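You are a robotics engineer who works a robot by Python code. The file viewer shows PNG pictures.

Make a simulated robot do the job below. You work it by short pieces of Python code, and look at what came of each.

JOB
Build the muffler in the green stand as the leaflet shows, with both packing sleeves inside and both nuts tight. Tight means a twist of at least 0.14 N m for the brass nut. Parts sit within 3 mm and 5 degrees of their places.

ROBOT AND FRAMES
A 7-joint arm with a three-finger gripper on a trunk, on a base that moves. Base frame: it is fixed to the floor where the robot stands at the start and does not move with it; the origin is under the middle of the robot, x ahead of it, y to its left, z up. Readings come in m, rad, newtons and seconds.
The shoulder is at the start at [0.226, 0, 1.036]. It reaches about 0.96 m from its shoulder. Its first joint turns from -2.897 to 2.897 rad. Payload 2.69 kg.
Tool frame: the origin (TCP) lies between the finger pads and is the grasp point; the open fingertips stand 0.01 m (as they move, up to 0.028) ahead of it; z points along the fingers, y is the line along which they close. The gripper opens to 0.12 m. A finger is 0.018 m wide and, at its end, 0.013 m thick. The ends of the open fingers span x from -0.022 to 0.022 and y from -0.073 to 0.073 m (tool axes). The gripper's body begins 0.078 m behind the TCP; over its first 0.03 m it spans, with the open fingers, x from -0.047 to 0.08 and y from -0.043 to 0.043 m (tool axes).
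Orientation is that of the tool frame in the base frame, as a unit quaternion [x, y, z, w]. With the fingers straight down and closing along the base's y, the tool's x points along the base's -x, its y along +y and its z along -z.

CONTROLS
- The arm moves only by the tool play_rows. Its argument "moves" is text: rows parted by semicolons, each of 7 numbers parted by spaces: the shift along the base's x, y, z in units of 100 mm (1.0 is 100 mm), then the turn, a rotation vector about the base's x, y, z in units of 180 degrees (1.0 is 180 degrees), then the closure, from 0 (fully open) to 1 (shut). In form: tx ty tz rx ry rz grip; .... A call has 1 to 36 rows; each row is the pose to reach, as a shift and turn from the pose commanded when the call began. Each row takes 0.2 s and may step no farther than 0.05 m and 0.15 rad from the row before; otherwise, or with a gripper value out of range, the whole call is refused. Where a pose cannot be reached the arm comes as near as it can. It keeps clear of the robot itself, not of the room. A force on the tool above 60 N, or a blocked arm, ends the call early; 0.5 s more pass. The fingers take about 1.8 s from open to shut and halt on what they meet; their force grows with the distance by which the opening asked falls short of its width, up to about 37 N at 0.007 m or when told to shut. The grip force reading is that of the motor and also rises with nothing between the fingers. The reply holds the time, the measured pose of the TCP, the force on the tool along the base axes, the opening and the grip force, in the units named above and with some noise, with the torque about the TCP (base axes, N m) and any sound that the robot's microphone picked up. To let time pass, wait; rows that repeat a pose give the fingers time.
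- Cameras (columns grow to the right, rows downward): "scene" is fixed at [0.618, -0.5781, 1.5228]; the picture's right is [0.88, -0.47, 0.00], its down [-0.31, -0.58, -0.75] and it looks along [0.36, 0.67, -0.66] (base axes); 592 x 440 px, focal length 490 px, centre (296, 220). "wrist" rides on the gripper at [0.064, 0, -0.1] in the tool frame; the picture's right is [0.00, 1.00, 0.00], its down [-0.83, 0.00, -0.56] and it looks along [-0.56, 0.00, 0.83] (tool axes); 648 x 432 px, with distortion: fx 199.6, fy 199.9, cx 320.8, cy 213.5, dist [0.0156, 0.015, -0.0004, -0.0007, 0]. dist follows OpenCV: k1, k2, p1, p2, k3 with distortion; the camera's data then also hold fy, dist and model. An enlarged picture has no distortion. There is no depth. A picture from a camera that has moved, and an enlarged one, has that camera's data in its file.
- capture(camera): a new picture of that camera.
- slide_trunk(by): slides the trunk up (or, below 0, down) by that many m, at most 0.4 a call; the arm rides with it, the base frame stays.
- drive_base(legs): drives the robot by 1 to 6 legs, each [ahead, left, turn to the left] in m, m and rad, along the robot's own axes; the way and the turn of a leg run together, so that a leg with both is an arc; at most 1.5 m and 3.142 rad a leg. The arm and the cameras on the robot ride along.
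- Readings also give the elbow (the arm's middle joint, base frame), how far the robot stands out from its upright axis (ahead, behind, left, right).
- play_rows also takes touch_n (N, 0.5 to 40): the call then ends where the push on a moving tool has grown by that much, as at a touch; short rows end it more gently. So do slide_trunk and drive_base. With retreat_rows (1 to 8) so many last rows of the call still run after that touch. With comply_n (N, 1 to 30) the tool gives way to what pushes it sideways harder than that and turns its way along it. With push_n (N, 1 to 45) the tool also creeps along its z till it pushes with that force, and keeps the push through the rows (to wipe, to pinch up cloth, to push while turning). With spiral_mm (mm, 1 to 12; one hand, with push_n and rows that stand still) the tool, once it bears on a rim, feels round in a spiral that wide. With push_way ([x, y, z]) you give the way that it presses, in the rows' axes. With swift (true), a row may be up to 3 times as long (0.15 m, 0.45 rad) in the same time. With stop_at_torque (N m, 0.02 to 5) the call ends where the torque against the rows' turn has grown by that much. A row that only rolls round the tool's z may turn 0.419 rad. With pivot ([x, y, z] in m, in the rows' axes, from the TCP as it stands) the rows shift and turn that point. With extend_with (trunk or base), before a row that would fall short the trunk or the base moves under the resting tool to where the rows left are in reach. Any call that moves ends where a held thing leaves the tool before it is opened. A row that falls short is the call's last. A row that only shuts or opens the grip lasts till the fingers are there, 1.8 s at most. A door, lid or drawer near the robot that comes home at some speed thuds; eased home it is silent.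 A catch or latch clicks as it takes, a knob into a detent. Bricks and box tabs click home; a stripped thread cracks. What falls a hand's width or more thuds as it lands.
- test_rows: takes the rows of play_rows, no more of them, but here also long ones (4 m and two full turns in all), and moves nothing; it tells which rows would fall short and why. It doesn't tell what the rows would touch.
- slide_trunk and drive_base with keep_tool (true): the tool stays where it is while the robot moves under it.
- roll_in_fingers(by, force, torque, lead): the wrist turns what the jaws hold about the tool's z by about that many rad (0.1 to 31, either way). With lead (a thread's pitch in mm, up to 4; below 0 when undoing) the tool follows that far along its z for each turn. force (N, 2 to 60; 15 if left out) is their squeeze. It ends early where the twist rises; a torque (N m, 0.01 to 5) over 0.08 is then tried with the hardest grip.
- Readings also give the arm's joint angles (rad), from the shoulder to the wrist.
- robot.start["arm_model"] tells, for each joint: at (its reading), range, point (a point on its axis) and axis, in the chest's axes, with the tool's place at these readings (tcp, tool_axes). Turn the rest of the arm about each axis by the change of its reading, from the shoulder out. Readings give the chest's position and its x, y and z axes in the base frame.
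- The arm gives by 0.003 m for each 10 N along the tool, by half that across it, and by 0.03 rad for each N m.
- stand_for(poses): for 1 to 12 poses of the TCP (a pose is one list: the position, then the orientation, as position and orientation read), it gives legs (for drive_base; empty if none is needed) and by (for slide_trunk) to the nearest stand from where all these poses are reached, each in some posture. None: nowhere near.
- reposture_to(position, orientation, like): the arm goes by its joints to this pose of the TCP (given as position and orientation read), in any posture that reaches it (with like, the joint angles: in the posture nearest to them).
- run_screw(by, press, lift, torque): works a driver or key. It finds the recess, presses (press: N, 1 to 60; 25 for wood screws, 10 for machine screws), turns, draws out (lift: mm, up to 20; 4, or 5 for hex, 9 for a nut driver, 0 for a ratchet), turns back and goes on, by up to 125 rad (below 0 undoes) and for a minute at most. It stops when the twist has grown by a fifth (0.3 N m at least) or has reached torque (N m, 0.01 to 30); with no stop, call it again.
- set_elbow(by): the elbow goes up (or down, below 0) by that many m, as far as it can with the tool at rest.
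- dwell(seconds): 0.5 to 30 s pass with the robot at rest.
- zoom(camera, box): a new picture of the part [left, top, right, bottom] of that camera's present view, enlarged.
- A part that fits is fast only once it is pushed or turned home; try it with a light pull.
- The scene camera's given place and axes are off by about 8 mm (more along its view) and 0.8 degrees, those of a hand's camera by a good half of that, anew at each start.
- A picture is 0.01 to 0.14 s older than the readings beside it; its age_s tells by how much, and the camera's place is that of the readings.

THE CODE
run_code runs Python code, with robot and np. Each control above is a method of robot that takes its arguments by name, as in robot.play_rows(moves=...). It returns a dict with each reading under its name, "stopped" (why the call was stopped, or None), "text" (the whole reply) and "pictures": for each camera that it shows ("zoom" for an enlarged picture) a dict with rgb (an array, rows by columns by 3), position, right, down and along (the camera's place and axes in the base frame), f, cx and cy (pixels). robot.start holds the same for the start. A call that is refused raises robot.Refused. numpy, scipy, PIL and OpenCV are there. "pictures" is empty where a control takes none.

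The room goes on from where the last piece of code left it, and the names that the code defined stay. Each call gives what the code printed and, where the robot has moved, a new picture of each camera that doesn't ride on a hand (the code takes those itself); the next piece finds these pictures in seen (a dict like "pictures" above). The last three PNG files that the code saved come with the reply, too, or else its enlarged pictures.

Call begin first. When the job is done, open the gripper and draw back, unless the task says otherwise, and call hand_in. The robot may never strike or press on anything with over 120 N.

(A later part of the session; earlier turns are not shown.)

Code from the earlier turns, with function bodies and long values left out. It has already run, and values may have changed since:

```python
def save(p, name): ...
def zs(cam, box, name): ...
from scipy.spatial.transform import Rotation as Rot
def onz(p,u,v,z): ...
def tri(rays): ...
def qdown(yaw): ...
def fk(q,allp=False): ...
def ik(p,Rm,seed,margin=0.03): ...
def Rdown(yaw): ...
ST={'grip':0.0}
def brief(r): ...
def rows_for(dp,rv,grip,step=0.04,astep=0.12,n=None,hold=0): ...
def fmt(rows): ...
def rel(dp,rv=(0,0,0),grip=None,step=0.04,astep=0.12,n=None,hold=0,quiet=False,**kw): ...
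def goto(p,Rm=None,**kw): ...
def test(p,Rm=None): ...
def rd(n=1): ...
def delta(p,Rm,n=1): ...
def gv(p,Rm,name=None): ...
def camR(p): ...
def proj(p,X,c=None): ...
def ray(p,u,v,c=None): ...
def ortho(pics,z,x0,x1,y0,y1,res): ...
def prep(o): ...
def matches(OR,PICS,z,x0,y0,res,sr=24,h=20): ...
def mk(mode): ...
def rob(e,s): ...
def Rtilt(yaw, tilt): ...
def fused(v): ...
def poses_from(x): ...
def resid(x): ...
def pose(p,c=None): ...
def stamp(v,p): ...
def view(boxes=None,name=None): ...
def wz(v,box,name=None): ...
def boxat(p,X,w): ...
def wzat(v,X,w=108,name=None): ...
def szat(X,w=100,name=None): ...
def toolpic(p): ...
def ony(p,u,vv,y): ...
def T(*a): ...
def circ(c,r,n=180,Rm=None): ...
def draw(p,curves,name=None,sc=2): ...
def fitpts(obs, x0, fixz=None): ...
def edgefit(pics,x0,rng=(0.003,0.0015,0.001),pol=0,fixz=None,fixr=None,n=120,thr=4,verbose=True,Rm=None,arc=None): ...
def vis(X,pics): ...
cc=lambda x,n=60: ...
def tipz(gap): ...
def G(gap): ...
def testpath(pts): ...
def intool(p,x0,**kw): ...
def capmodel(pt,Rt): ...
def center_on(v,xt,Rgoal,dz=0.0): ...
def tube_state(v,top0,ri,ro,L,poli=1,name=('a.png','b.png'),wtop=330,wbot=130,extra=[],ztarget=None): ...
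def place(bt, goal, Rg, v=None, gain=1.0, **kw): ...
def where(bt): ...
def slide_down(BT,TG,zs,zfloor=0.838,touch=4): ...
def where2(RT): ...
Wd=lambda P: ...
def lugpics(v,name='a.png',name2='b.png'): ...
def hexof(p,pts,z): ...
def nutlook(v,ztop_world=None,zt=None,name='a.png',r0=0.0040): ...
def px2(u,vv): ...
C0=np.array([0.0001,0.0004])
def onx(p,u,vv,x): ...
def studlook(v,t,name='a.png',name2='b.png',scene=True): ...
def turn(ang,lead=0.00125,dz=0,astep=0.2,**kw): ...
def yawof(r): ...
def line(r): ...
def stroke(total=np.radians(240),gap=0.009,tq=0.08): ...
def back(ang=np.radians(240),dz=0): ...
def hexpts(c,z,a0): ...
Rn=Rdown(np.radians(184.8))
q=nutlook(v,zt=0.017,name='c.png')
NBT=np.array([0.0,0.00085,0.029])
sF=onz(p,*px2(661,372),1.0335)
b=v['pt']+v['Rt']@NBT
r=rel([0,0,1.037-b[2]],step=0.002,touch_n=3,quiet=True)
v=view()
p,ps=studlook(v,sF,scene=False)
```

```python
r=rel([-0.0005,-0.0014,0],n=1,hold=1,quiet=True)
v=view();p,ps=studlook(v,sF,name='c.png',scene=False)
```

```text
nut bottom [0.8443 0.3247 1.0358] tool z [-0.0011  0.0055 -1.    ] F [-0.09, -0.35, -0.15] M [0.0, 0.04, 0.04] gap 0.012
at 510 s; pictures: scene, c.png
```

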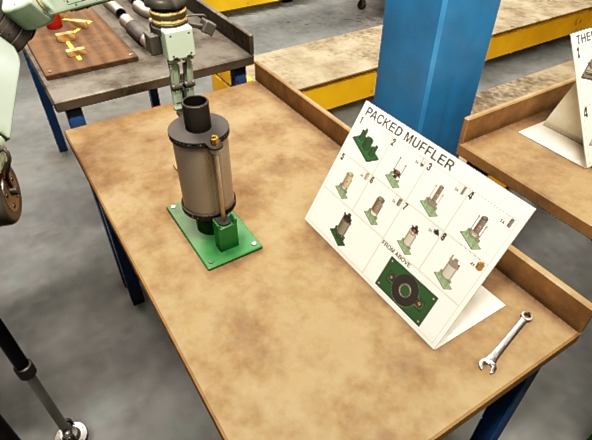

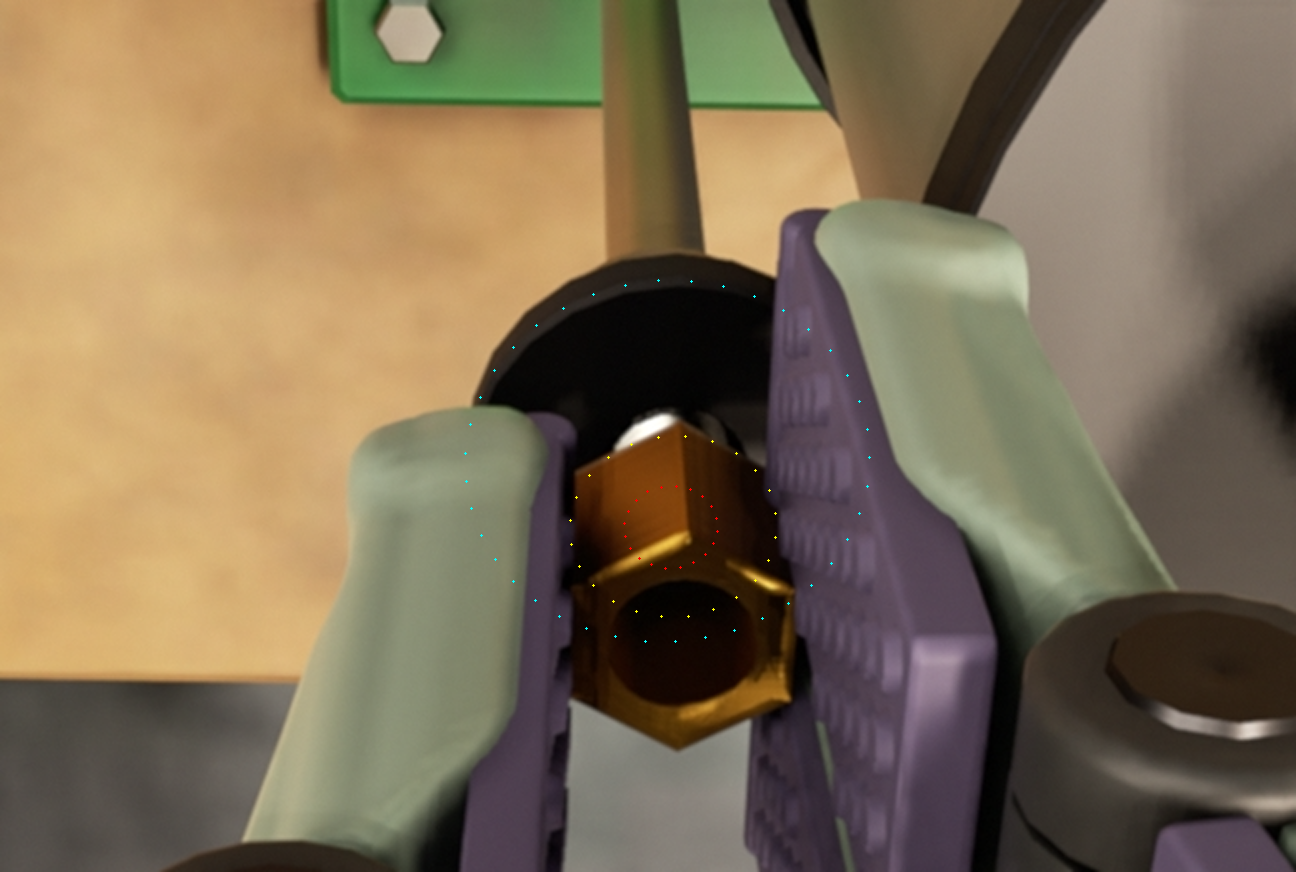

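```python
r=rel([-0.0007,-0.0001,0],n=1,hold=1,quiet=True)
r=rel([0,0,-0.008],step=0.0004,touch_n=2.5)
v=view();p,ps=studlook(v,sF,scene=False)
```

```text
t 513.7 stop: stopped in row 12: the force on the tool changed by as much as was asked; the commanded pose now lies on the row's line, as far along as the tool got pos [0.8424 0.3256 1.0591] q [ 0.999  0.041  0.    -0.002] F [-1.1, 1.8, -0.4] M [0.06, 0.02, 0.01] gap 0.012 gf 20.1
    ["joints allow a turn about the tool's z of: [3.84, -0.175]", "stopped in row 12: the force on the tool changed by as much as was asked; the commanded pose now lies on the row's line, as far along as the tool got"]
nut bottom [0.842  0.3244 1.0304] tool z [-0.0001  0.0054 -1.    ] F [-0.22, 1.13, 0.2] M [0.05, 0.0, -0.03] gap 0.012
at 514 s; pictures: scene, a.png
```

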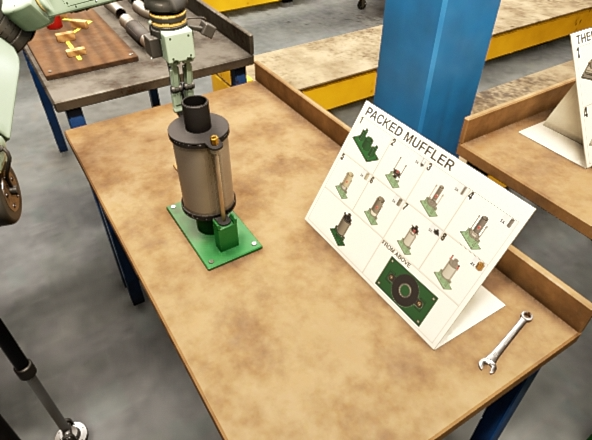

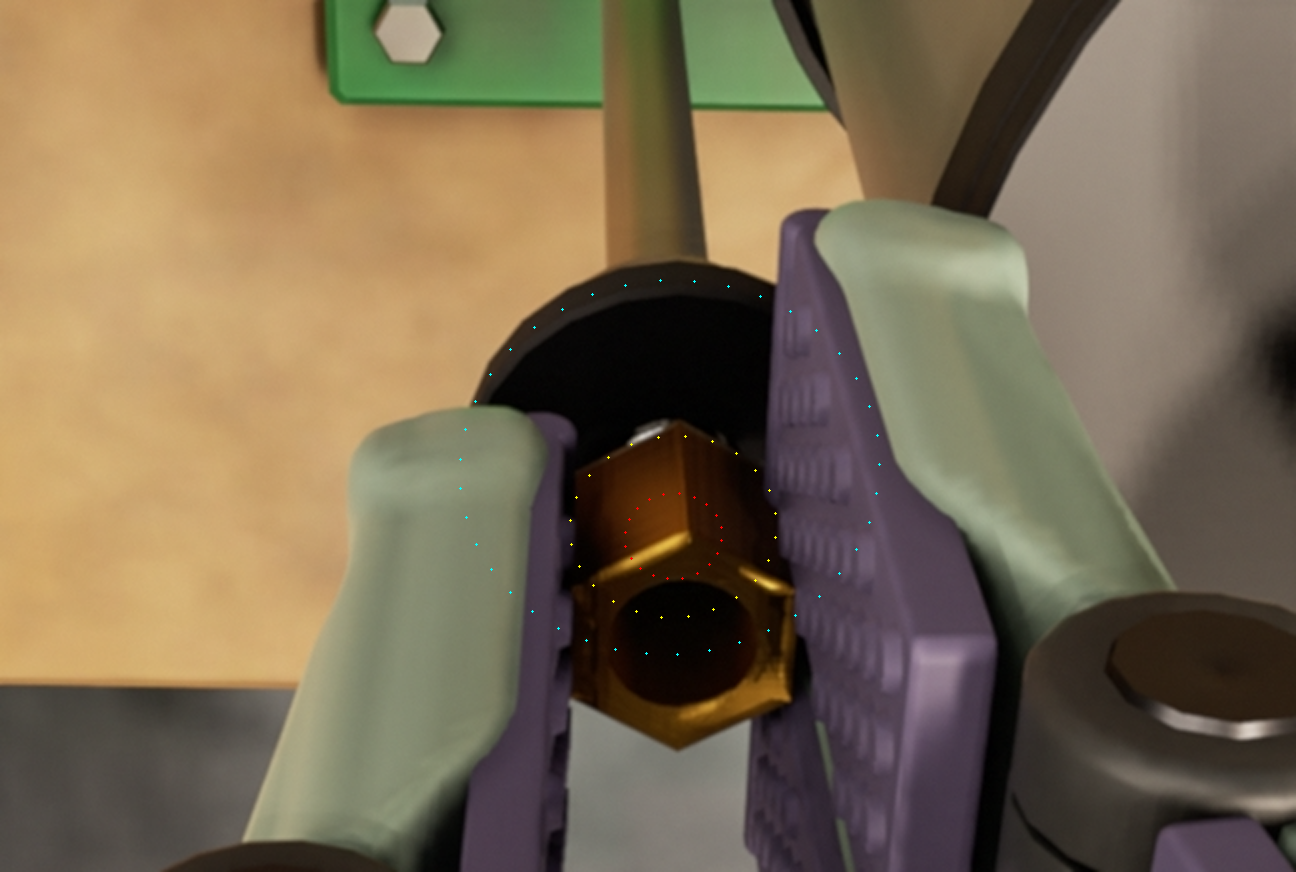

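```python
r=rel([0,0.0002,-0.001],n=1,hold=3,quiet=True);line(r)
for i in range(2):
    M=Rot.from_quat(r['orientation']).as_matrix()
    r=turn(np.radians(100),astep=0.15,stop_at_torque=0.1,pivot=[float(x) for x in M@np.array([0,0.0005,0])],quiet=True);line(r)
    if r['stopped']: break
r=robot.dwell(seconds=0.5);line(r)
r=rel([0,0,0.002],n=2,hold=3,quiet=True);line(r)
v=view();p,ps=studlook(v,sF,scene=False)
```

```text
yaw -175.3 pos [0.8422 0.3256 1.0591] F [1.01, 3.06, 2.65] M [0.07, -0.05, 0.0] gap 0.012 20.2  []
  yaw 84.6 pos [0.8429 0.3253 1.0587] F [-0.3, -0.9, 2.7] M [-0.03, -0.02, 0.03] gap 0.012 20.8  []
  yaw -15.3 pos [0.8437 0.3245 1.059 ] F [-1.5, 0.8, -0.6] M [-0.04, 0.0, 0.05] gap 0.012 20.1  []
  yaw -15.3 pos [0.8436 0.3245 1.059 ] F [0.09, 0.74, -0.14] M [-0.03, 0.03, 0.02] gap 0.012 20.0  []
  yaw -15.3 pos [0.8437 0.3245 1.059 ] F [-0.83, -0.39, -5.36] M [-0.04, 0.02, -0.01] gap 0.012 20.0  []
nut bottom [0.8439 0.3252 1.0304] tool z [-0.0007 -0.0027 -1.    ] F [-0.85, -0.21, -6.07] M [-0.06, 0.05, -0.01] gap 0.012
at 523 s; pictures: scene, a.png
```

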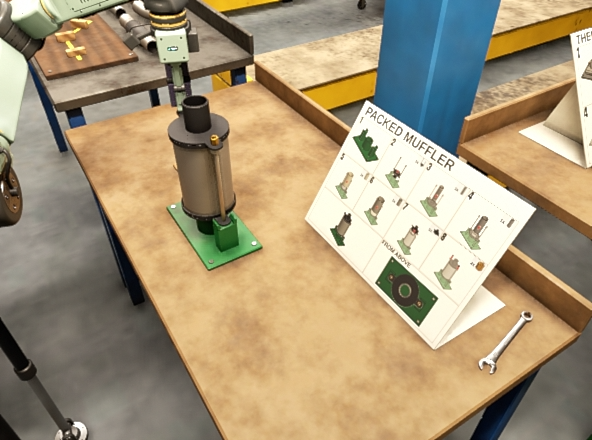

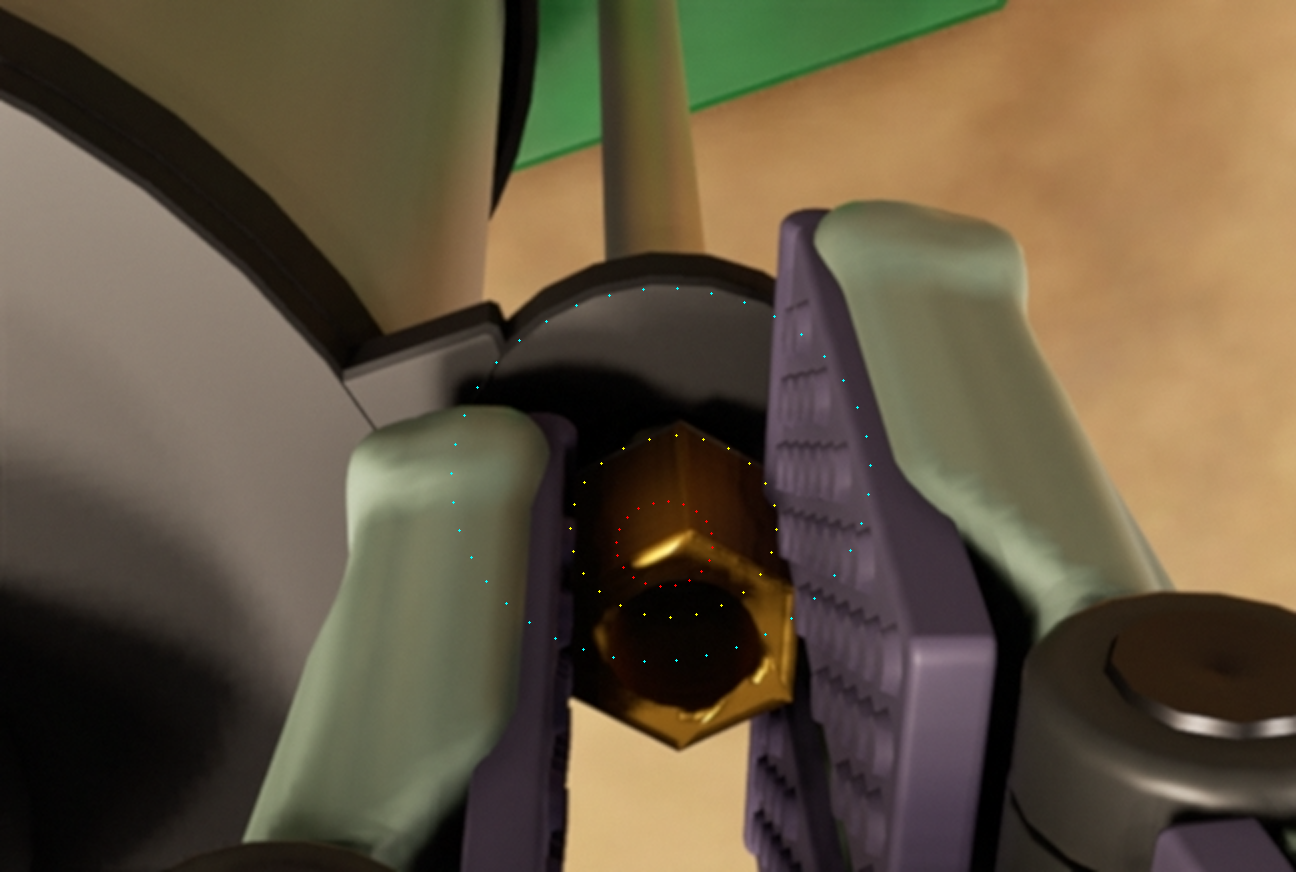

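```python
r=rel([0,0,-0.002],n=1,hold=1,quiet=True)
back(np.pi,dz=0.0015);v=view();q=nutlook(v,zt=0.0165,name='a.png')
for k in range(5):
    st=stroke(np.pi)
    if st: break
    back(np.pi)
v=view();q=nutlook(v,zt=0.0165,name='b.png');print(k,st)
```

```text
yaw 164.8 pos [0.8439 0.3249 1.0614] F [0.0, -1.0, 0.6] M [0.0, -0.01, 0.01] gap 0.0245 0.1  []
zt 0.0165
  yaw 164.6 pos [0.8424 0.3247 1.0612] F [0.23, 1.46, 0.04] M [0.08, -0.03, 0.0] gap 0.0124 14.0  []
  yaw 74.9 pos [0.8427 0.3244 1.0609] F [0.4, 0.6, -0.1] M [-0.03, -0.04, -0.01] gap 0.012 13.1  []
  yaw -15.5 pos [0.8434 0.3245 1.0595] F [-1.2, 0.5, 0.9] M [-0.01, 0.01, -0.01] gap 0.012 12.6  []
  yaw 164.7 pos [0.8435 0.3243 1.0596] F [0.7, 0.1, 0.3] M [0.0, -0.02, 0.01] gap 0.0236 0.0  []
  yaw 164.8 pos [0.8438 0.3246 1.0592] F [0.42, 1.16, 0.1] M [0.01, -0.03, 0.0] gap 0.0135 18.2  []
  yaw 74.7 pos [0.8428 0.3245 1.0593] F [-0.8, -0.8, 1.2] M [-0.03, 0.03, 0.0] gap 0.0135 18.8  []
  yaw -15.5 pos [0.8437 0.3249 1.0586] F [-1.0, 1.4, -0.2] M [0.0, 0.06, 0.04] gap 0.0135 18.9  []
  yaw 164.9 pos [0.8417 0.3233 1.0596] F [0.8, -0.5, -0.5] M [0.02, -0.06, -0.01] gap 0.0238 0.1  []
  yaw 164.9 pos [0.8427 0.3256 1.0589] F [0.64, 0.77, 0.11] M [0.02, -0.02, 0.0] gap 0.0127 13.6  []
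  yaw 74.7 pos [0.8429 0.3252 1.0586] F [1.7, 1.6, 0.0] M [0.09, -0.07, 0.04] gap 0.0121 13.1  []
  yaw -15.3 pos [0.8427 0.3249 1.0572] F [-0.9, -0.5, -0.7] M [-0.02, -0.02, -0.01] gap 0.0121 12.7  []
  yaw 164.6 pos [0.8429 0.325  1.0576] F [0.7, 0.3, 0.2] M [-0.01, 0.01, -0.01] gap 0.0236 0.2  []
  yaw 164.8 pos [0.8431 0.3254 1.0576] F [0.1, 1.05, 0.07] M [-0.02, 0.01, 0.01] gap 0.0123 13.3  []
  yaw 74.6 pos [0.8432 0.325  1.0573] F [1.1, -1.0, 0.5] M [-0.01, 0.01, 0.02] gap 0.012 12.5  []
  yaw -15.3 pos [0.8421 0.3259 1.0578] F [1.2, -0.1, 0.3] M [-0.02, -0.01, 0.0] gap 0.012 12.2  []
  yaw 164.6 pos [0.8419 0.3258 1.0576] F [0.9, -0.3, -0.5] M [-0.01, -0.02, 0.0] gap 0.0236 0.0  []
  yaw 164.8 pos [0.8422 0.326  1.0579] F [0.79, 1.42, 0.07] M [0.07, -0.01, -0.02] gap 0.0124 13.5  []
  yaw 74.6 pos [0.8434 0.3251 1.0568] F [-1.2, -0.7, 0.6] M [0.04, 0.0, -0.01] gap 0.0118 12.2  []
  yaw -15.5 pos [0.8429 0.3247 1.0565] F [-1.1, -0.8, -0.7] M [0.02, 0.01, 0.02] gap 0.0118 12.6  []
  yaw 164.8 pos [0.8413 0.3248 1.058 ] F [-0.1, -0.9, 0.3] M [-0.01, 0.01, 0.03] gap 0.0237 0.1  []
zt 0.0165
4 False
at 591 s; pictures: scene, a.png, b.png
```

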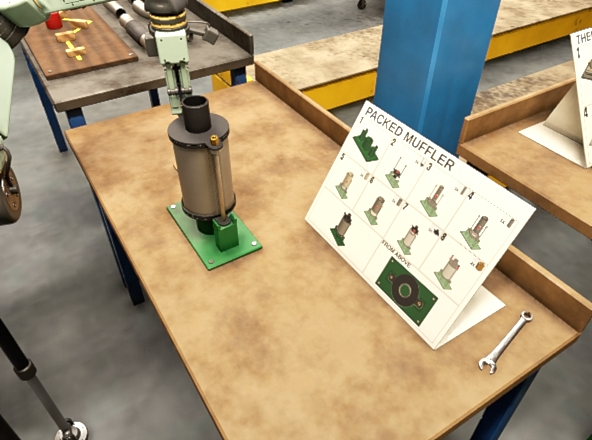

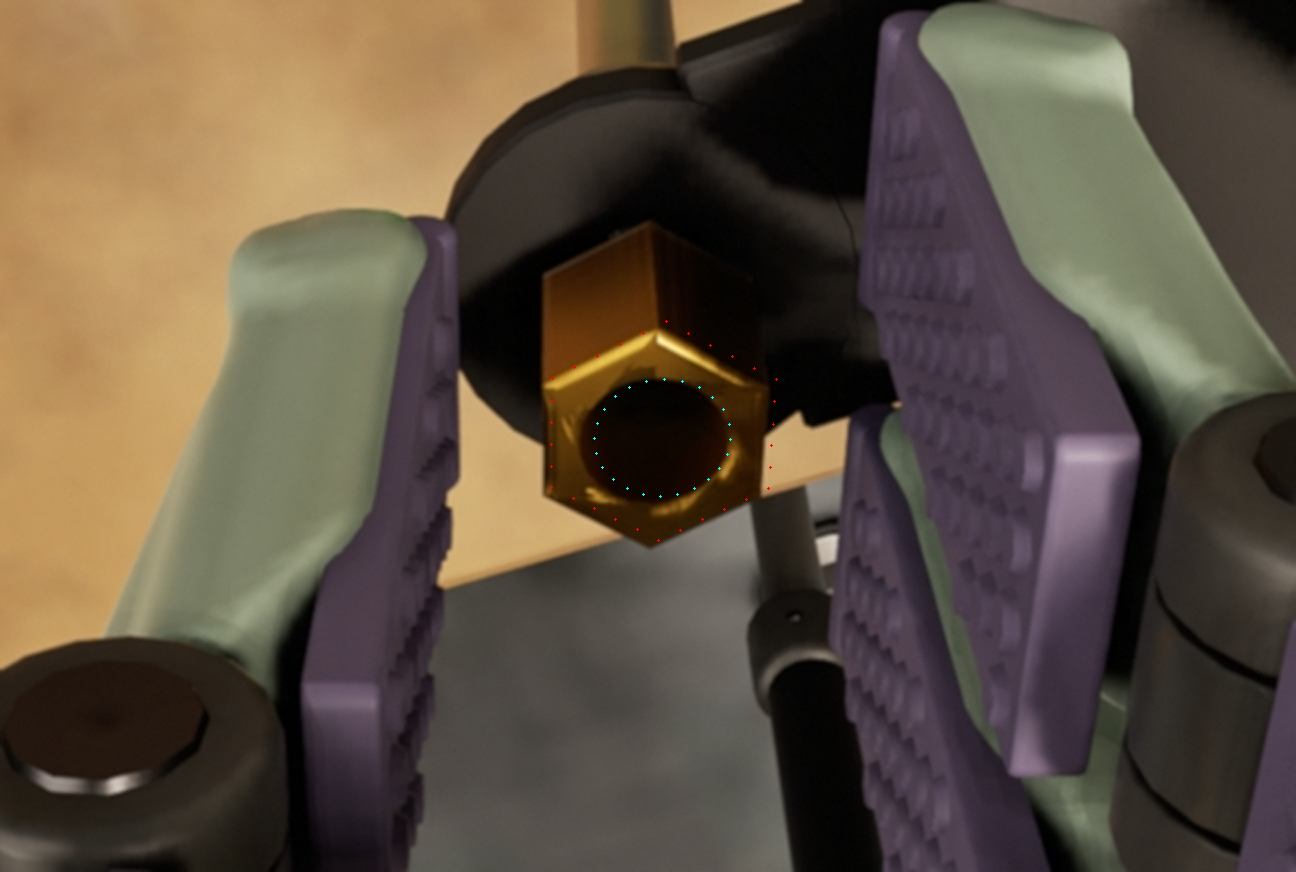

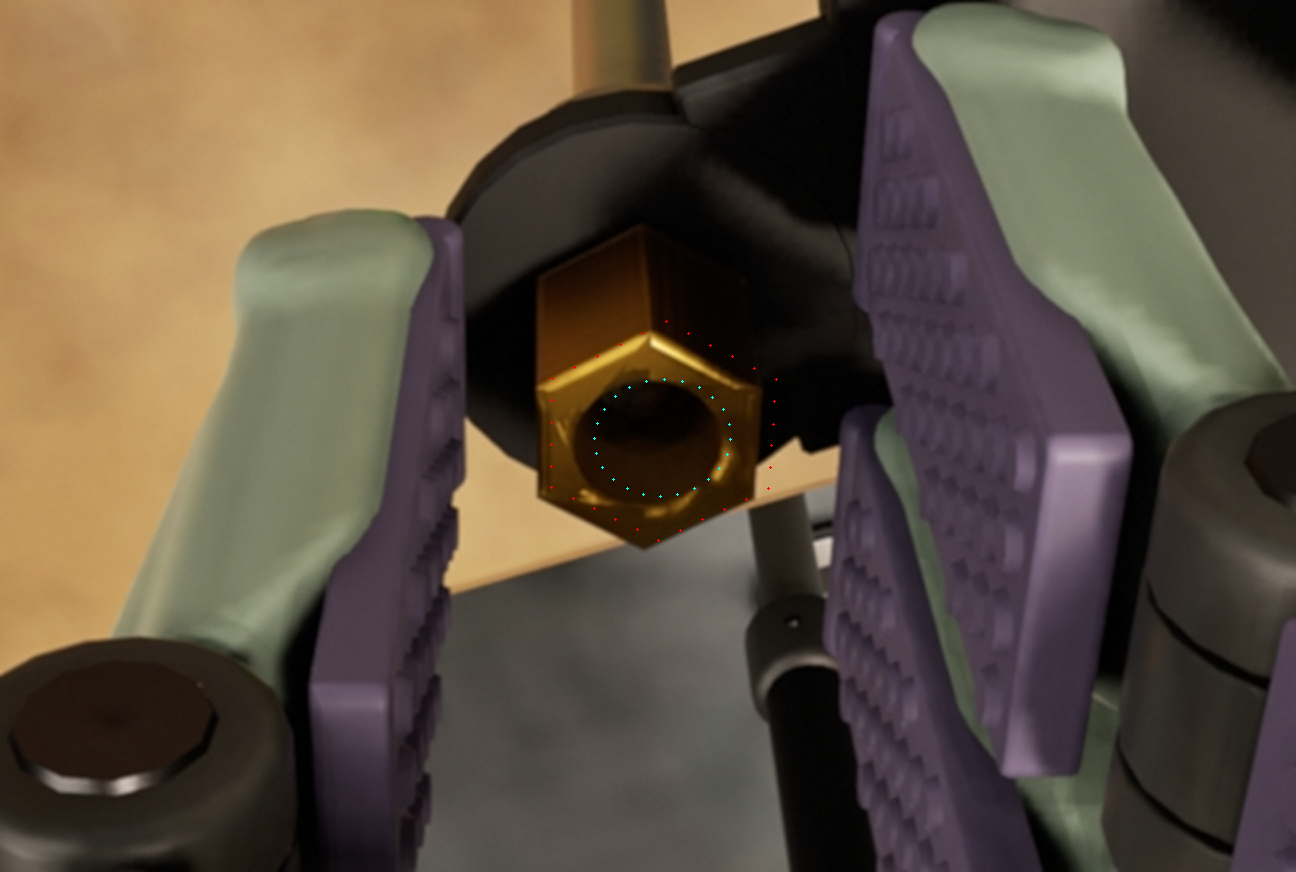

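```python
d=v['Rt']@np.array([-0.0001,-0.0006,0]);rel([d[0],d[1],0],n=1,quiet=True)
for k in range(4):
    st=stroke(np.pi,gap=0.0075)
    if st: break
    back(np.pi)
print(k,st,ST['r']['text'])
v=view();q=nutlook(v,zt=0.0165,name='b.png')
```

```text
yaw 164.6 pos [0.8431 0.3266 1.0586] F [-0.36, 0.29, -0.04] M [0.05, 0.01, 0.01] gap 0.0121 19.5  []
  yaw 74.8 pos [0.8427 0.3248 1.0574] F [1.5, -1.2, 0.1] M [-0.02, -0.05, 0.03] gap 0.0121 19.8  []
  yaw -15.4 pos [0.8425 0.3252 1.0573] F [-1.6, -2.5, -1.0] M [-0.05, 0.04, 0.0] gap 0.0121 19.3  []
  yaw 164.7 pos [0.844  0.3257 1.0572] F [0.6, 0.0, -1.0] M [-0.06, 0.03, -0.01] gap 0.0244 0.0  []
  yaw 164.7 pos [0.8422 0.3253 1.0569] F [-0.52, -0.38, -0.23] M [0.01, 0.0, -0.02] gap 0.0119 20.8  []
  yaw 74.4 pos [0.8424 0.3244 1.0566] F [1.6, -1.4, 0.2] M [0.0, 0.01, -0.04] gap 0.0119 20.3  []
  yaw -15.2 pos [0.8427 0.324  1.0563] F [-1.7, -3.6, -0.5] M [-0.01, 0.02, 0.02] gap 0.0119 20.6  []
  yaw 164.8 pos [0.844  0.325  1.0556] F [-0.5, 0.9, -0.5] M [0.01, -0.02, 0.0] gap 0.0242 0.1  []
  yaw 164.8 pos [0.844  0.3255 1.0555] F [0.28, 0.7, 0.38] M [0.06, 0.03, 0.0] gap 0.012 20.9  []
  yaw 74.5 pos [0.844  0.325  1.0552] F [1.9, -1.8, 0.4] M [-0.01, -0.05, 0.02] gap 0.012 20.3  []
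  yaw -15.4 pos [0.8432 0.3243 1.0545] F [-1.5, -0.7, 0.8] M [-0.02, 0.01, -0.01] gap 0.012 20.0  []
  yaw 164.7 pos [0.8434 0.325  1.0565] F [-0.1, -1.1, 0.4] M [-0.02, 0.02, 0.01] gap 0.0244 0.1  []
  yaw 164.7 pos [0.8436 0.3253 1.0562] F [0.36, 0.04, -0.24] M [-0.01, -0.02, 0.03] gap 0.012 20.1  []
  yaw 74.8 pos [0.8432 0.3248 1.056 ] F [2.0, -1.9, 1.7] M [-0.04, -0.06, -0.02] gap 0.012 19.9  []
t 637.5 stop: stopped in row 11: the torque grew by the amount asked; the commanded pose is now the measured one pos [0.8414 0.3248 1.0563] q [-0.19   0.982 -0.003 -0.001] F [1.0, -0.8, -0.6] M [0.01, -0.03, -0.06] gap 0.012 gf 19.3
    ["joints allow a turn about the tool's z of: [1.047, -0.349]", 'stopped in row 11: the torque grew by the amount asked; the commanded pose is now the measured one']
  yaw 21.9 pos [0.8414 0.3248 1.0563] F [1.0, -0.8, -0.6] M [0.01, -0.03, -0.06] gap 0.012 19.3 STOP []
3 True t: 637.5
position: [0.8414, 0.3248, 1.0563]
orientation: [-0.19, 0.982, -0.003, -0.001]
force: [1.0, -0.8, -0.6]
moment: [0.01, -0.03, -0.06]
finger_gap: 0.012
grip_force: 19.3
joint angles: [-1.326, 1.922, 1.082, 1.883, 1.058, 1.887, 2.021]
elbow: [0.5747, 0.5302, 1.1582]
joints allow a turn about the tool's z of: [1.047, -0.349]
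trunk travel left (down, up): [-0.599, 0.015]
robot x, y, heading: [0.2375, 0.2242, -0.011]
stands out: [0.659, 0.306, 0.388, 0.306]
chest position: [0.3596, 0.2165, 1.0224]
chest axes: [[1.0, -0.0096, -0.0001], [0.0096, 1.0, 0.0001], [0.0001, -0.0001, 1.0]]
stopped in row 11: the torque grew by the amount asked; the commanded pose is now the measured one
zt 0.0165
at 638 s; pictures: scene, b.png
```

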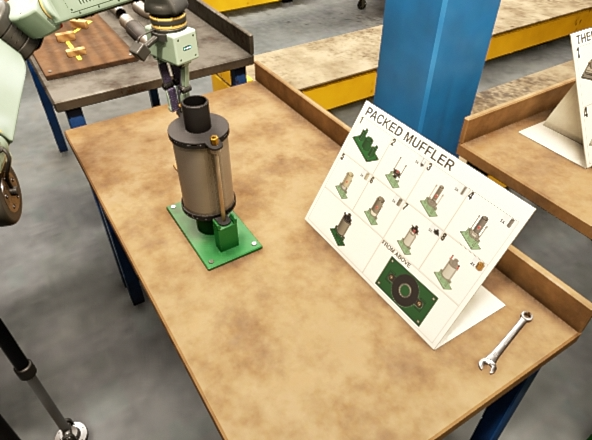

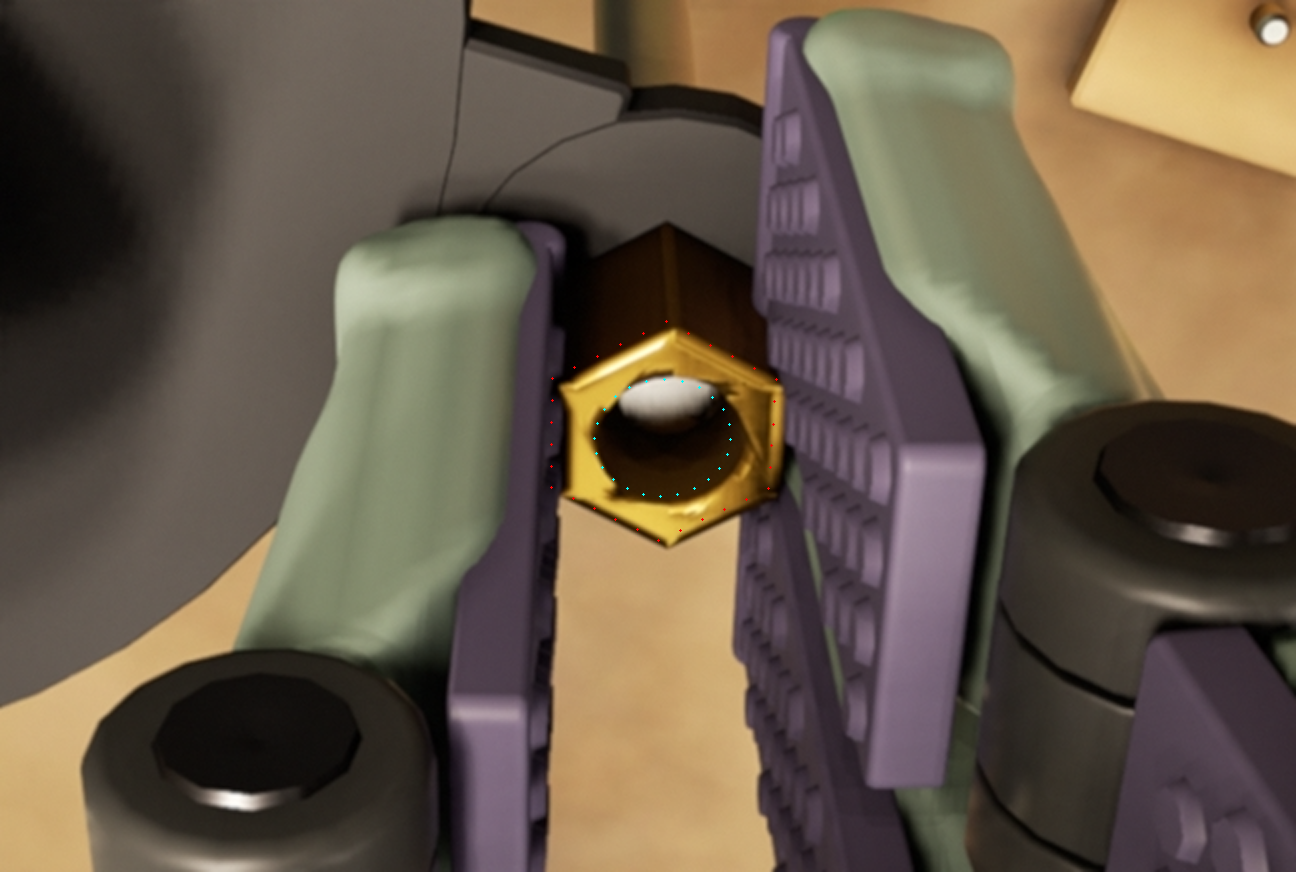

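```python
def mz(n=4):
    rs=[robot.dwell(seconds=0.5) for i in range(n)]
    m=np.mean([r['moment'] for r in rs],0);F=np.mean([r['mean force'] for r in rs],0)
    print('  yaw %.1f'%yawof(rs[-1]),'M',m.round(3),'F',F.round(1),'gap',rs[-1]['finger_gap'],rs[-1]['grip_force'],'z',rs[-1]['position'][2]);return m[2]
r=rel([0,0,0],grip=1.0,n=1,hold=2,quiet=True);mz()
for i in range(8):
    r=turn(0.04,astep=0.02,hold=1,quiet=True)
    extra=[l for l in r['text'].split('\n') if not l.startswith(('t:','position','orientation','force:','moment:','finger_gap','grip_force','elbow','trunk travel','robot x','stands out','chest','joint','mean'))]
    if extra: print(extra)
    m=mz()
    if abs(m)>0.17: break
v=view();q=nutlook(v,zt=0.0165,name='b.png')
```

```text
yaw 22.1 M [0.042 0.018 0.02 ] F [-0.  -0.3  0.1] gap 0.0114 37.1 z 1.0563
  yaw 19.7 M [ 0.032 -0.012  0.04 ] F [ 0.1 -0.2 -0. ] gap 0.0114 36.8 z 1.0563
  yaw 17.6 M [ 0.015 -0.003  0.055] F [ 0.2 -0.1  0.1] gap 0.0114 36.6 z 1.0563
  yaw 15.3 M [-0.018 -0.025  0.042] F [-0.2  0.1  0.2] gap 0.0114 36.7 z 1.0563
  yaw 12.7 M [-0.032 -0.01   0.048] F [-1.  -2.7  0. ] gap 0.0114 37.0 z 1.0563
  yaw 10.7 M [-0.01   0.022  0.04 ] F [-1.2 -2.9  0. ] gap 0.0114 36.7 z 1.0563
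  yaw 8.4 M [ 0.07  -0.005  0.03 ] F [-0.2 -0.   0. ] gap 0.0114 37.2 z 1.0563
  yaw 6.0 M [ 0.1   -0.015  0.015] F [ 0.5 -0.3  0.3] gap 0.0114 36.7 z 1.0563
  yaw 3.9 M [ 0.008 -0.005  0.065] F [-0.1  0.2 -0.1] gap 0.0114 36.6 z 1.0563
zt 0.0165
at 663 s; pictures: scene, b.png
```

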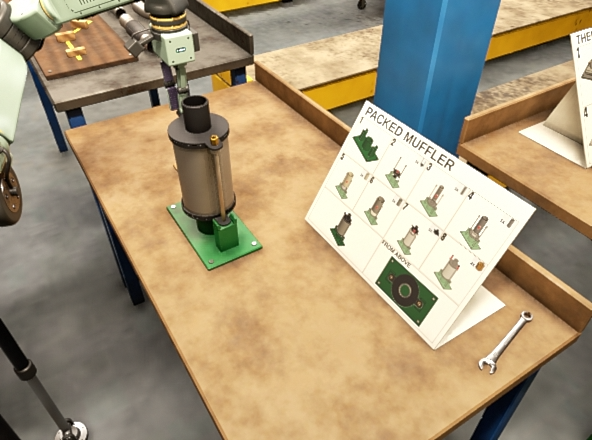

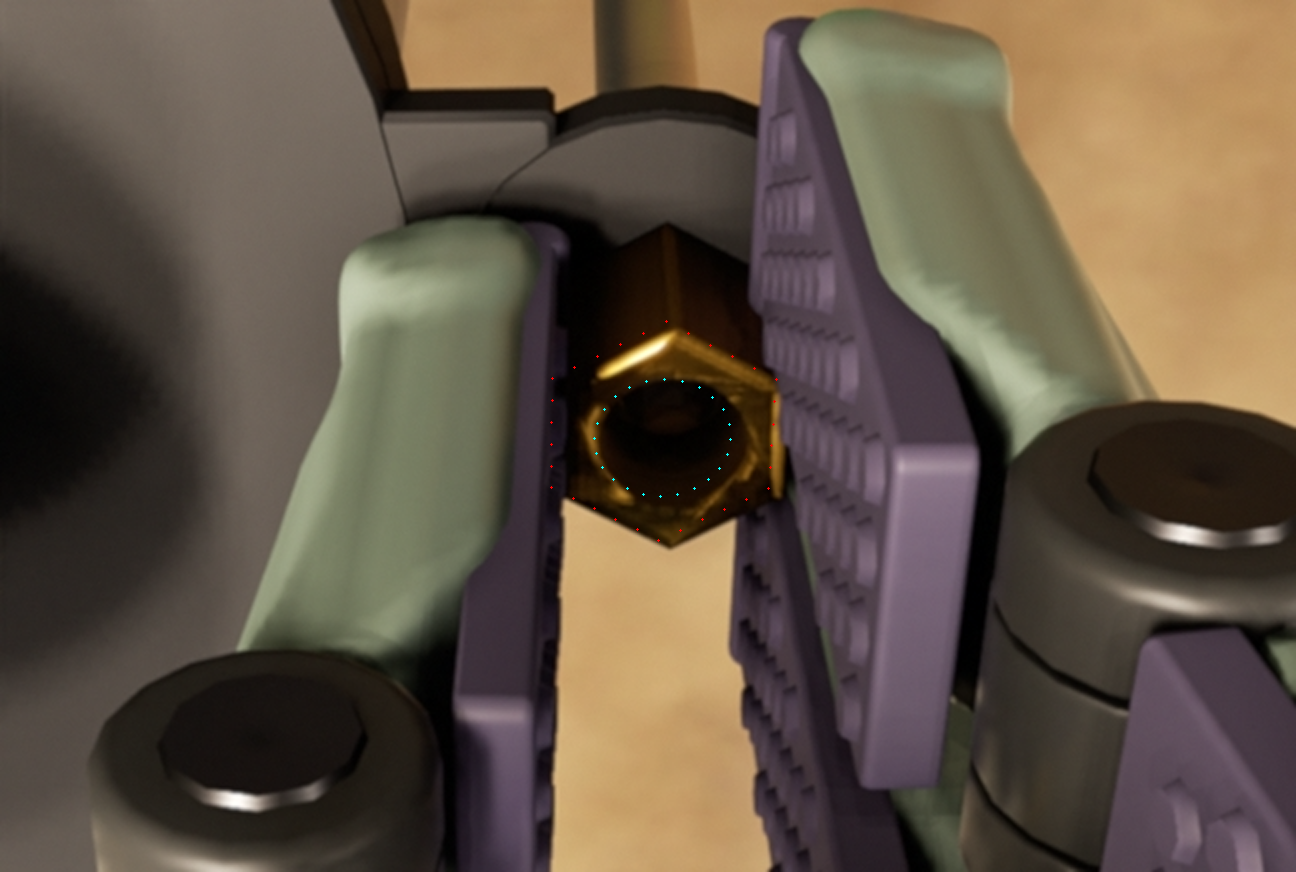

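```python
back(np.radians(120))
r=rel([0,0,0],grip=G(0.009),n=1,hold=1,quiet=True)
r=rel([0,0,0],grip=1.0,n=1,hold=2,quiet=True);mz(2)
for i in range(6):
    r=turn(0.25,astep=0.03,stop_at_torque=0.2,quiet=True);line(r)
    m=mz(3)
    if r['stopped'] or abs(m)>0.17: break
v=view();q=nutlook(v,zt=0.0165,name='b.png')
```

```text
yaw 123.5 pos [0.8418 0.3247 1.0561] F [-0.6, 0.4, -0.4] M [-0.05, 0.0, 0.0] gap 0.0237 0.0  []
  yaw 123.8 M [-0.035  0.105  0.065] F [-0.1 -0.5  0. ] gap 0.0132 37.0 z 1.0558
  yaw 109.8 pos [0.8427 0.3258 1.0547] F [1.4, 1.2, 0.7] M [-0.01, 0.06, 0.2] gap 0.0121 36.8  []
  yaw 109.5 M [0.02  0.047 0.077] F [1.4 0.5 0.4] gap 0.0121 37.1 z 1.0548
  yaw 95.5 pos [0.843  0.3256 1.0547] F [-0.5, 1.2, -0.3] M [0.0, -0.03, 0.25] gap 0.0121 37.2  []
  yaw 95.1 M [0.053 0.057 0.087] F [0.8 2.8 0.1] gap 0.0121 37.3 z 1.0547
t 681.0 stop: stopped in row 4: the torque grew by the amount asked; the commanded pose is now the measured one pos [0.8431 0.3255 1.0547] q [ 0.713 -0.701  0.002 -0.002] F [-0.5, -0.3, 0.6] M [-0.01, 0.0, -0.03] gap 0.0121 gf 36.1
    ["joints allow a turn about the tool's z of: [2.269, -0.524]", 'stopped in row 4: the torque grew by the amount asked; the commanded pose is now the measured one']
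  yaw 91.0 pos [0.8431 0.3255 1.0547] F [-0.5, -0.3, 0.6] M [-0.01, 0.0, -0.03] gap 0.0121 36.1 STOP []
  yaw 91.2 M [-0.057 -0.067 -0.003] F [-0.3 -0.1 -0.1] gap 0.0121 36.9 z 1.0547
zt 0.0165
at 683 s; pictures: scene, b.png
```

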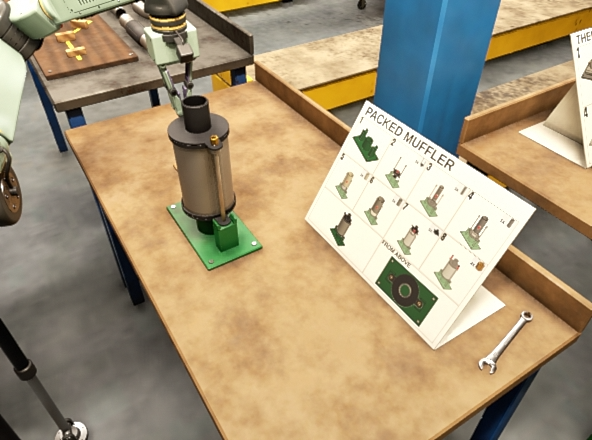

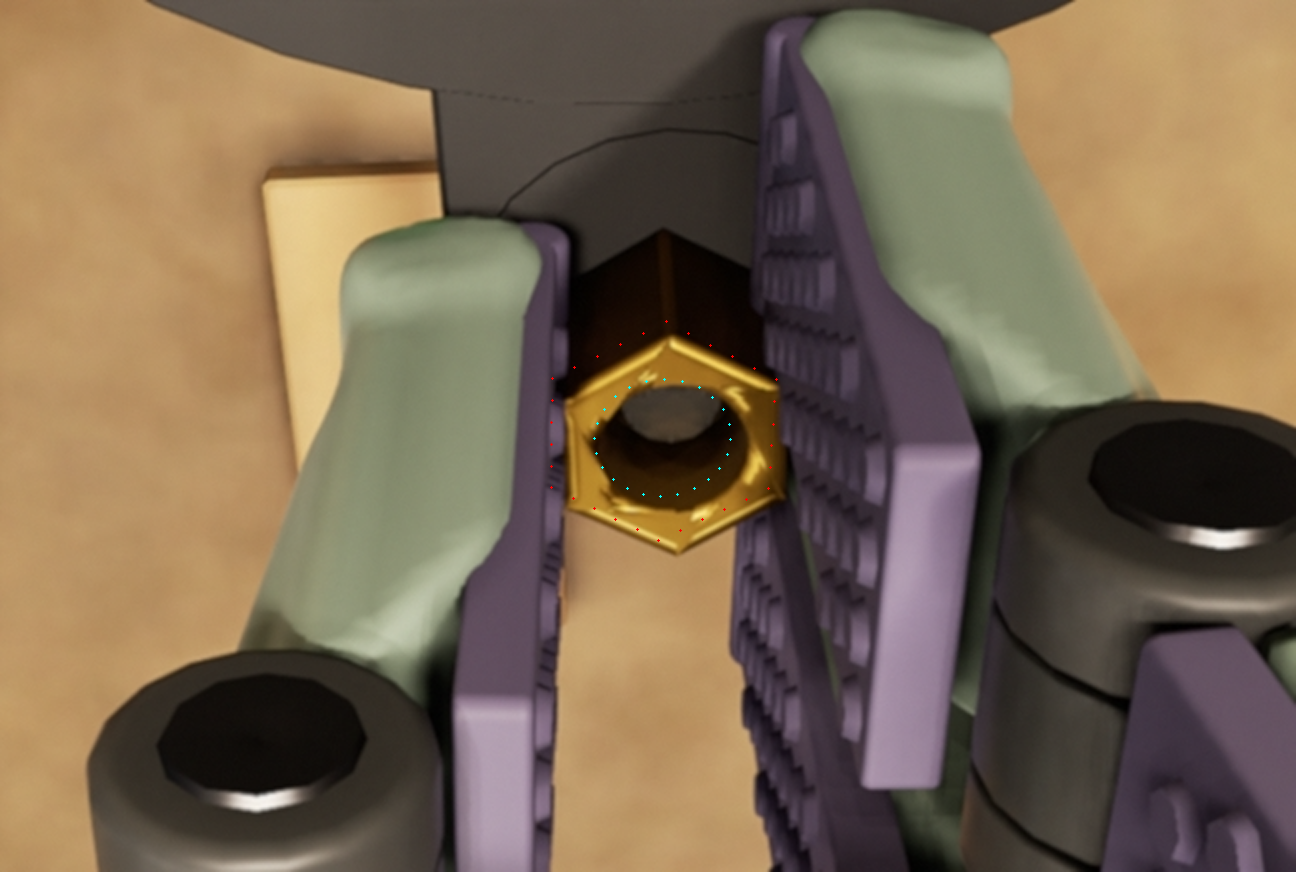

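```python
for i in range(2):
    r=turn(0.02,n=None,astep=0.005,quiet=True) if False else rel([0,0,0],[0,0,-0.02],n=4,quiet=True)
    line(r)
r=rel([0,0,0],[0,0,0.01],n=1,hold=1,quiet=True);line(r)
r=rel([0,0,0],grip=G(0.024),n=1,hold=1,quiet=True)
v=view();q=nutlook(v,zt=0.0155,name='a.png')
r=rel([0,0,0.065],step=0.02,quiet=True)
v=view();pFn=wzat(v,[sF[0],sF[1],1.035],108,'b.png')
Rs_=Rdown(np.radians(208.2-60))
r=goto([0.855,0.1768,1.122],Rs_,step=0.02,quiet=True)
r=goto([0.855,0.1768,1.075],Rs_,step=0.012,quiet=True);line(r)
v=view();q=nutlook(v,1.0403,name='c.png')
```

```text
yaw 90.6 pos [0.8431 0.3255 1.0547] F [0.1, -0.4, 0.4] M [0.0, 0.04, 0.25] gap 0.0121 37.0  []
  yaw 89.5 pos [0.8429 0.3255 1.0547] F [1.0, 0.2, -0.2] M [-0.02, 0.01, 0.17] gap 0.0121 37.0  []
  yaw 89.3 pos [0.843  0.3255 1.0547] F [0.5, -0.5, 0.0] M [0.01, 0.05, 0.03] gap 0.0121 36.3  []
zt 0.0155
  yaw 148.2 pos [0.8556 0.1772 1.0732] F [-0.2, 0.6, -0.1] M [-0.03, 0.02, -0.04] gap 0.0242 0.2  []
zt 0.03466172612634999
at 694 s; pictures: scene, a.png, b.png, c.png
```

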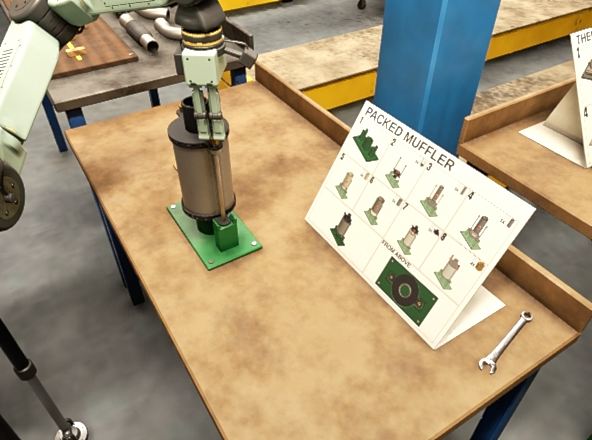

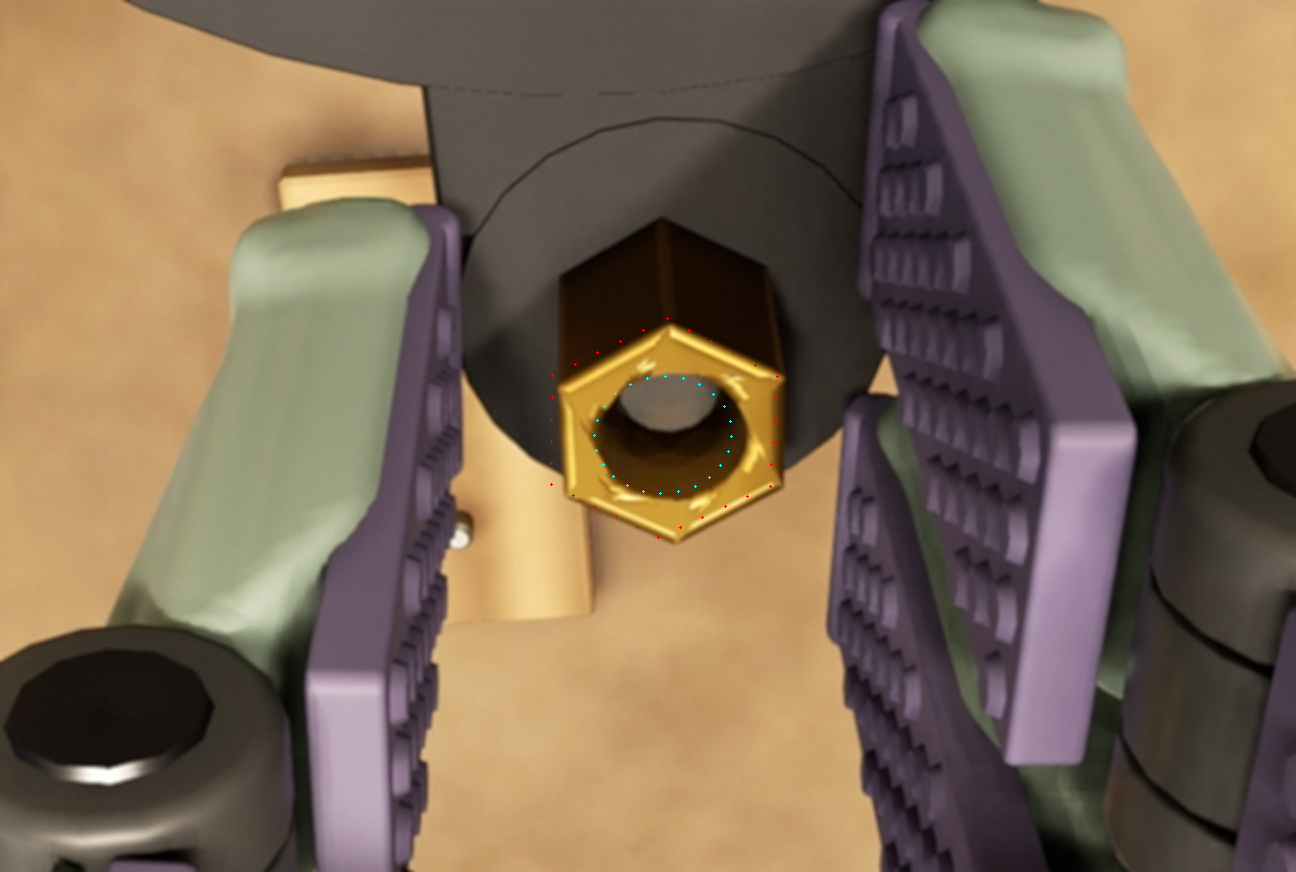

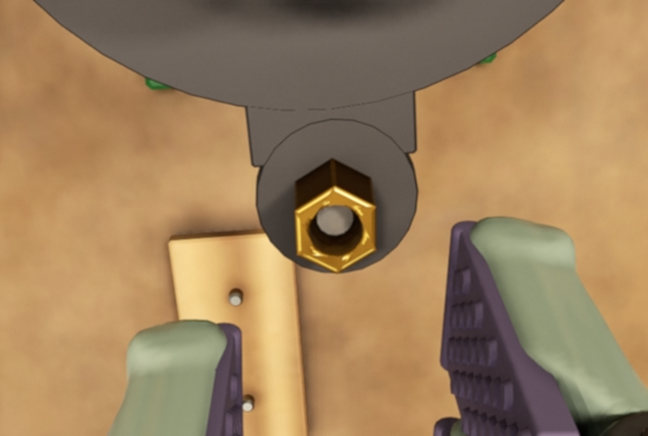

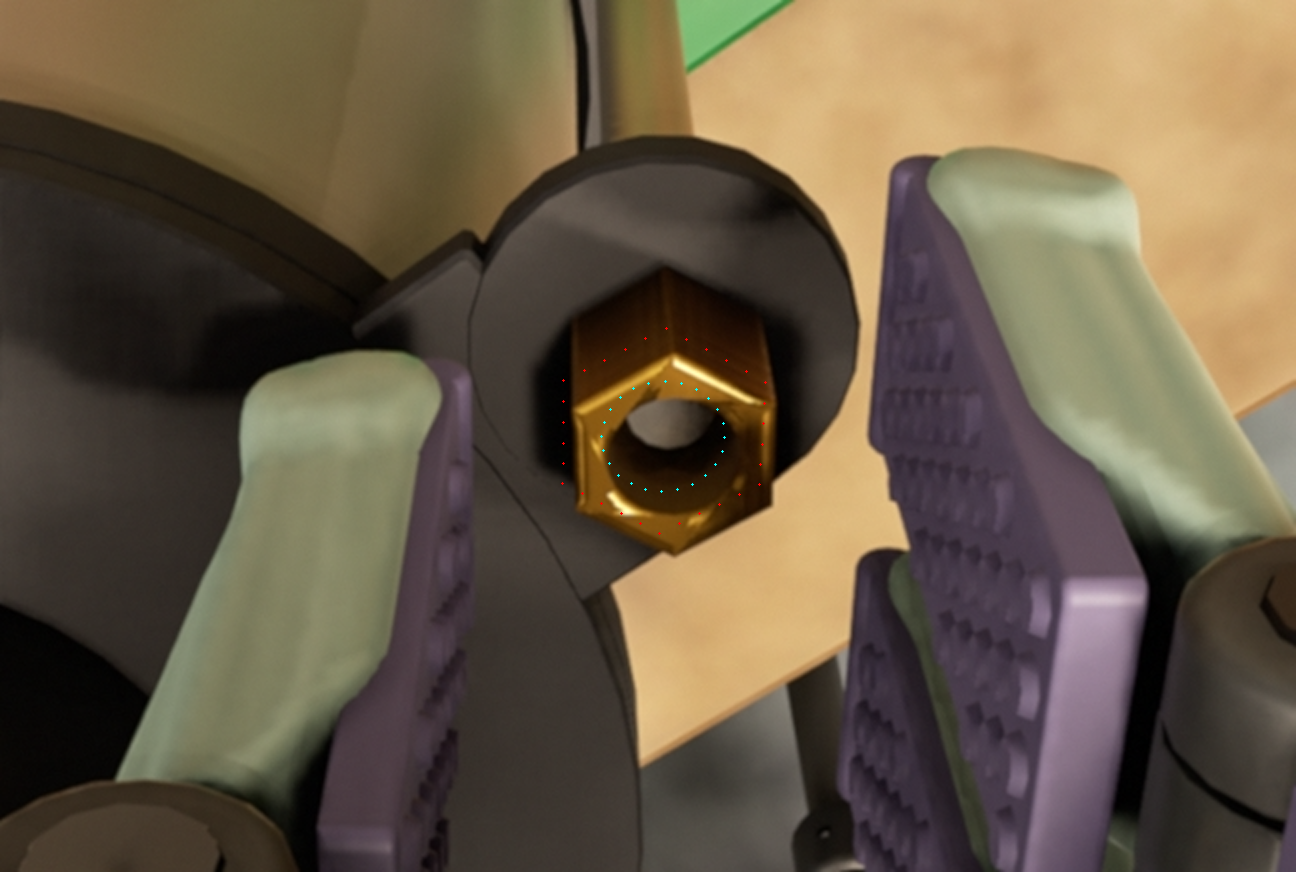

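```python
c=onz(q,*px2(675,457),0.034);print(c)
d=v['Rt']@np.array([c[0]-C0[0],c[1]-0.0006,0])
r=rel([d[0],d[1],-0.017],step=0.002,touch_n=3,quiet=True);line(r)
v=view();q=nutlook(v,1.0403,name='c.png')
```

```text
[-0.001   0.0012  0.034 ]
  yaw 148.2 pos [0.855  0.1763 1.0575] F [-0.7, 0.4, -0.3] M [0.01, 0.03, 0.0] gap 0.0242 0.1  []
zt 0.017341336333917212
at 696 s; pictures: scene, c.png
```

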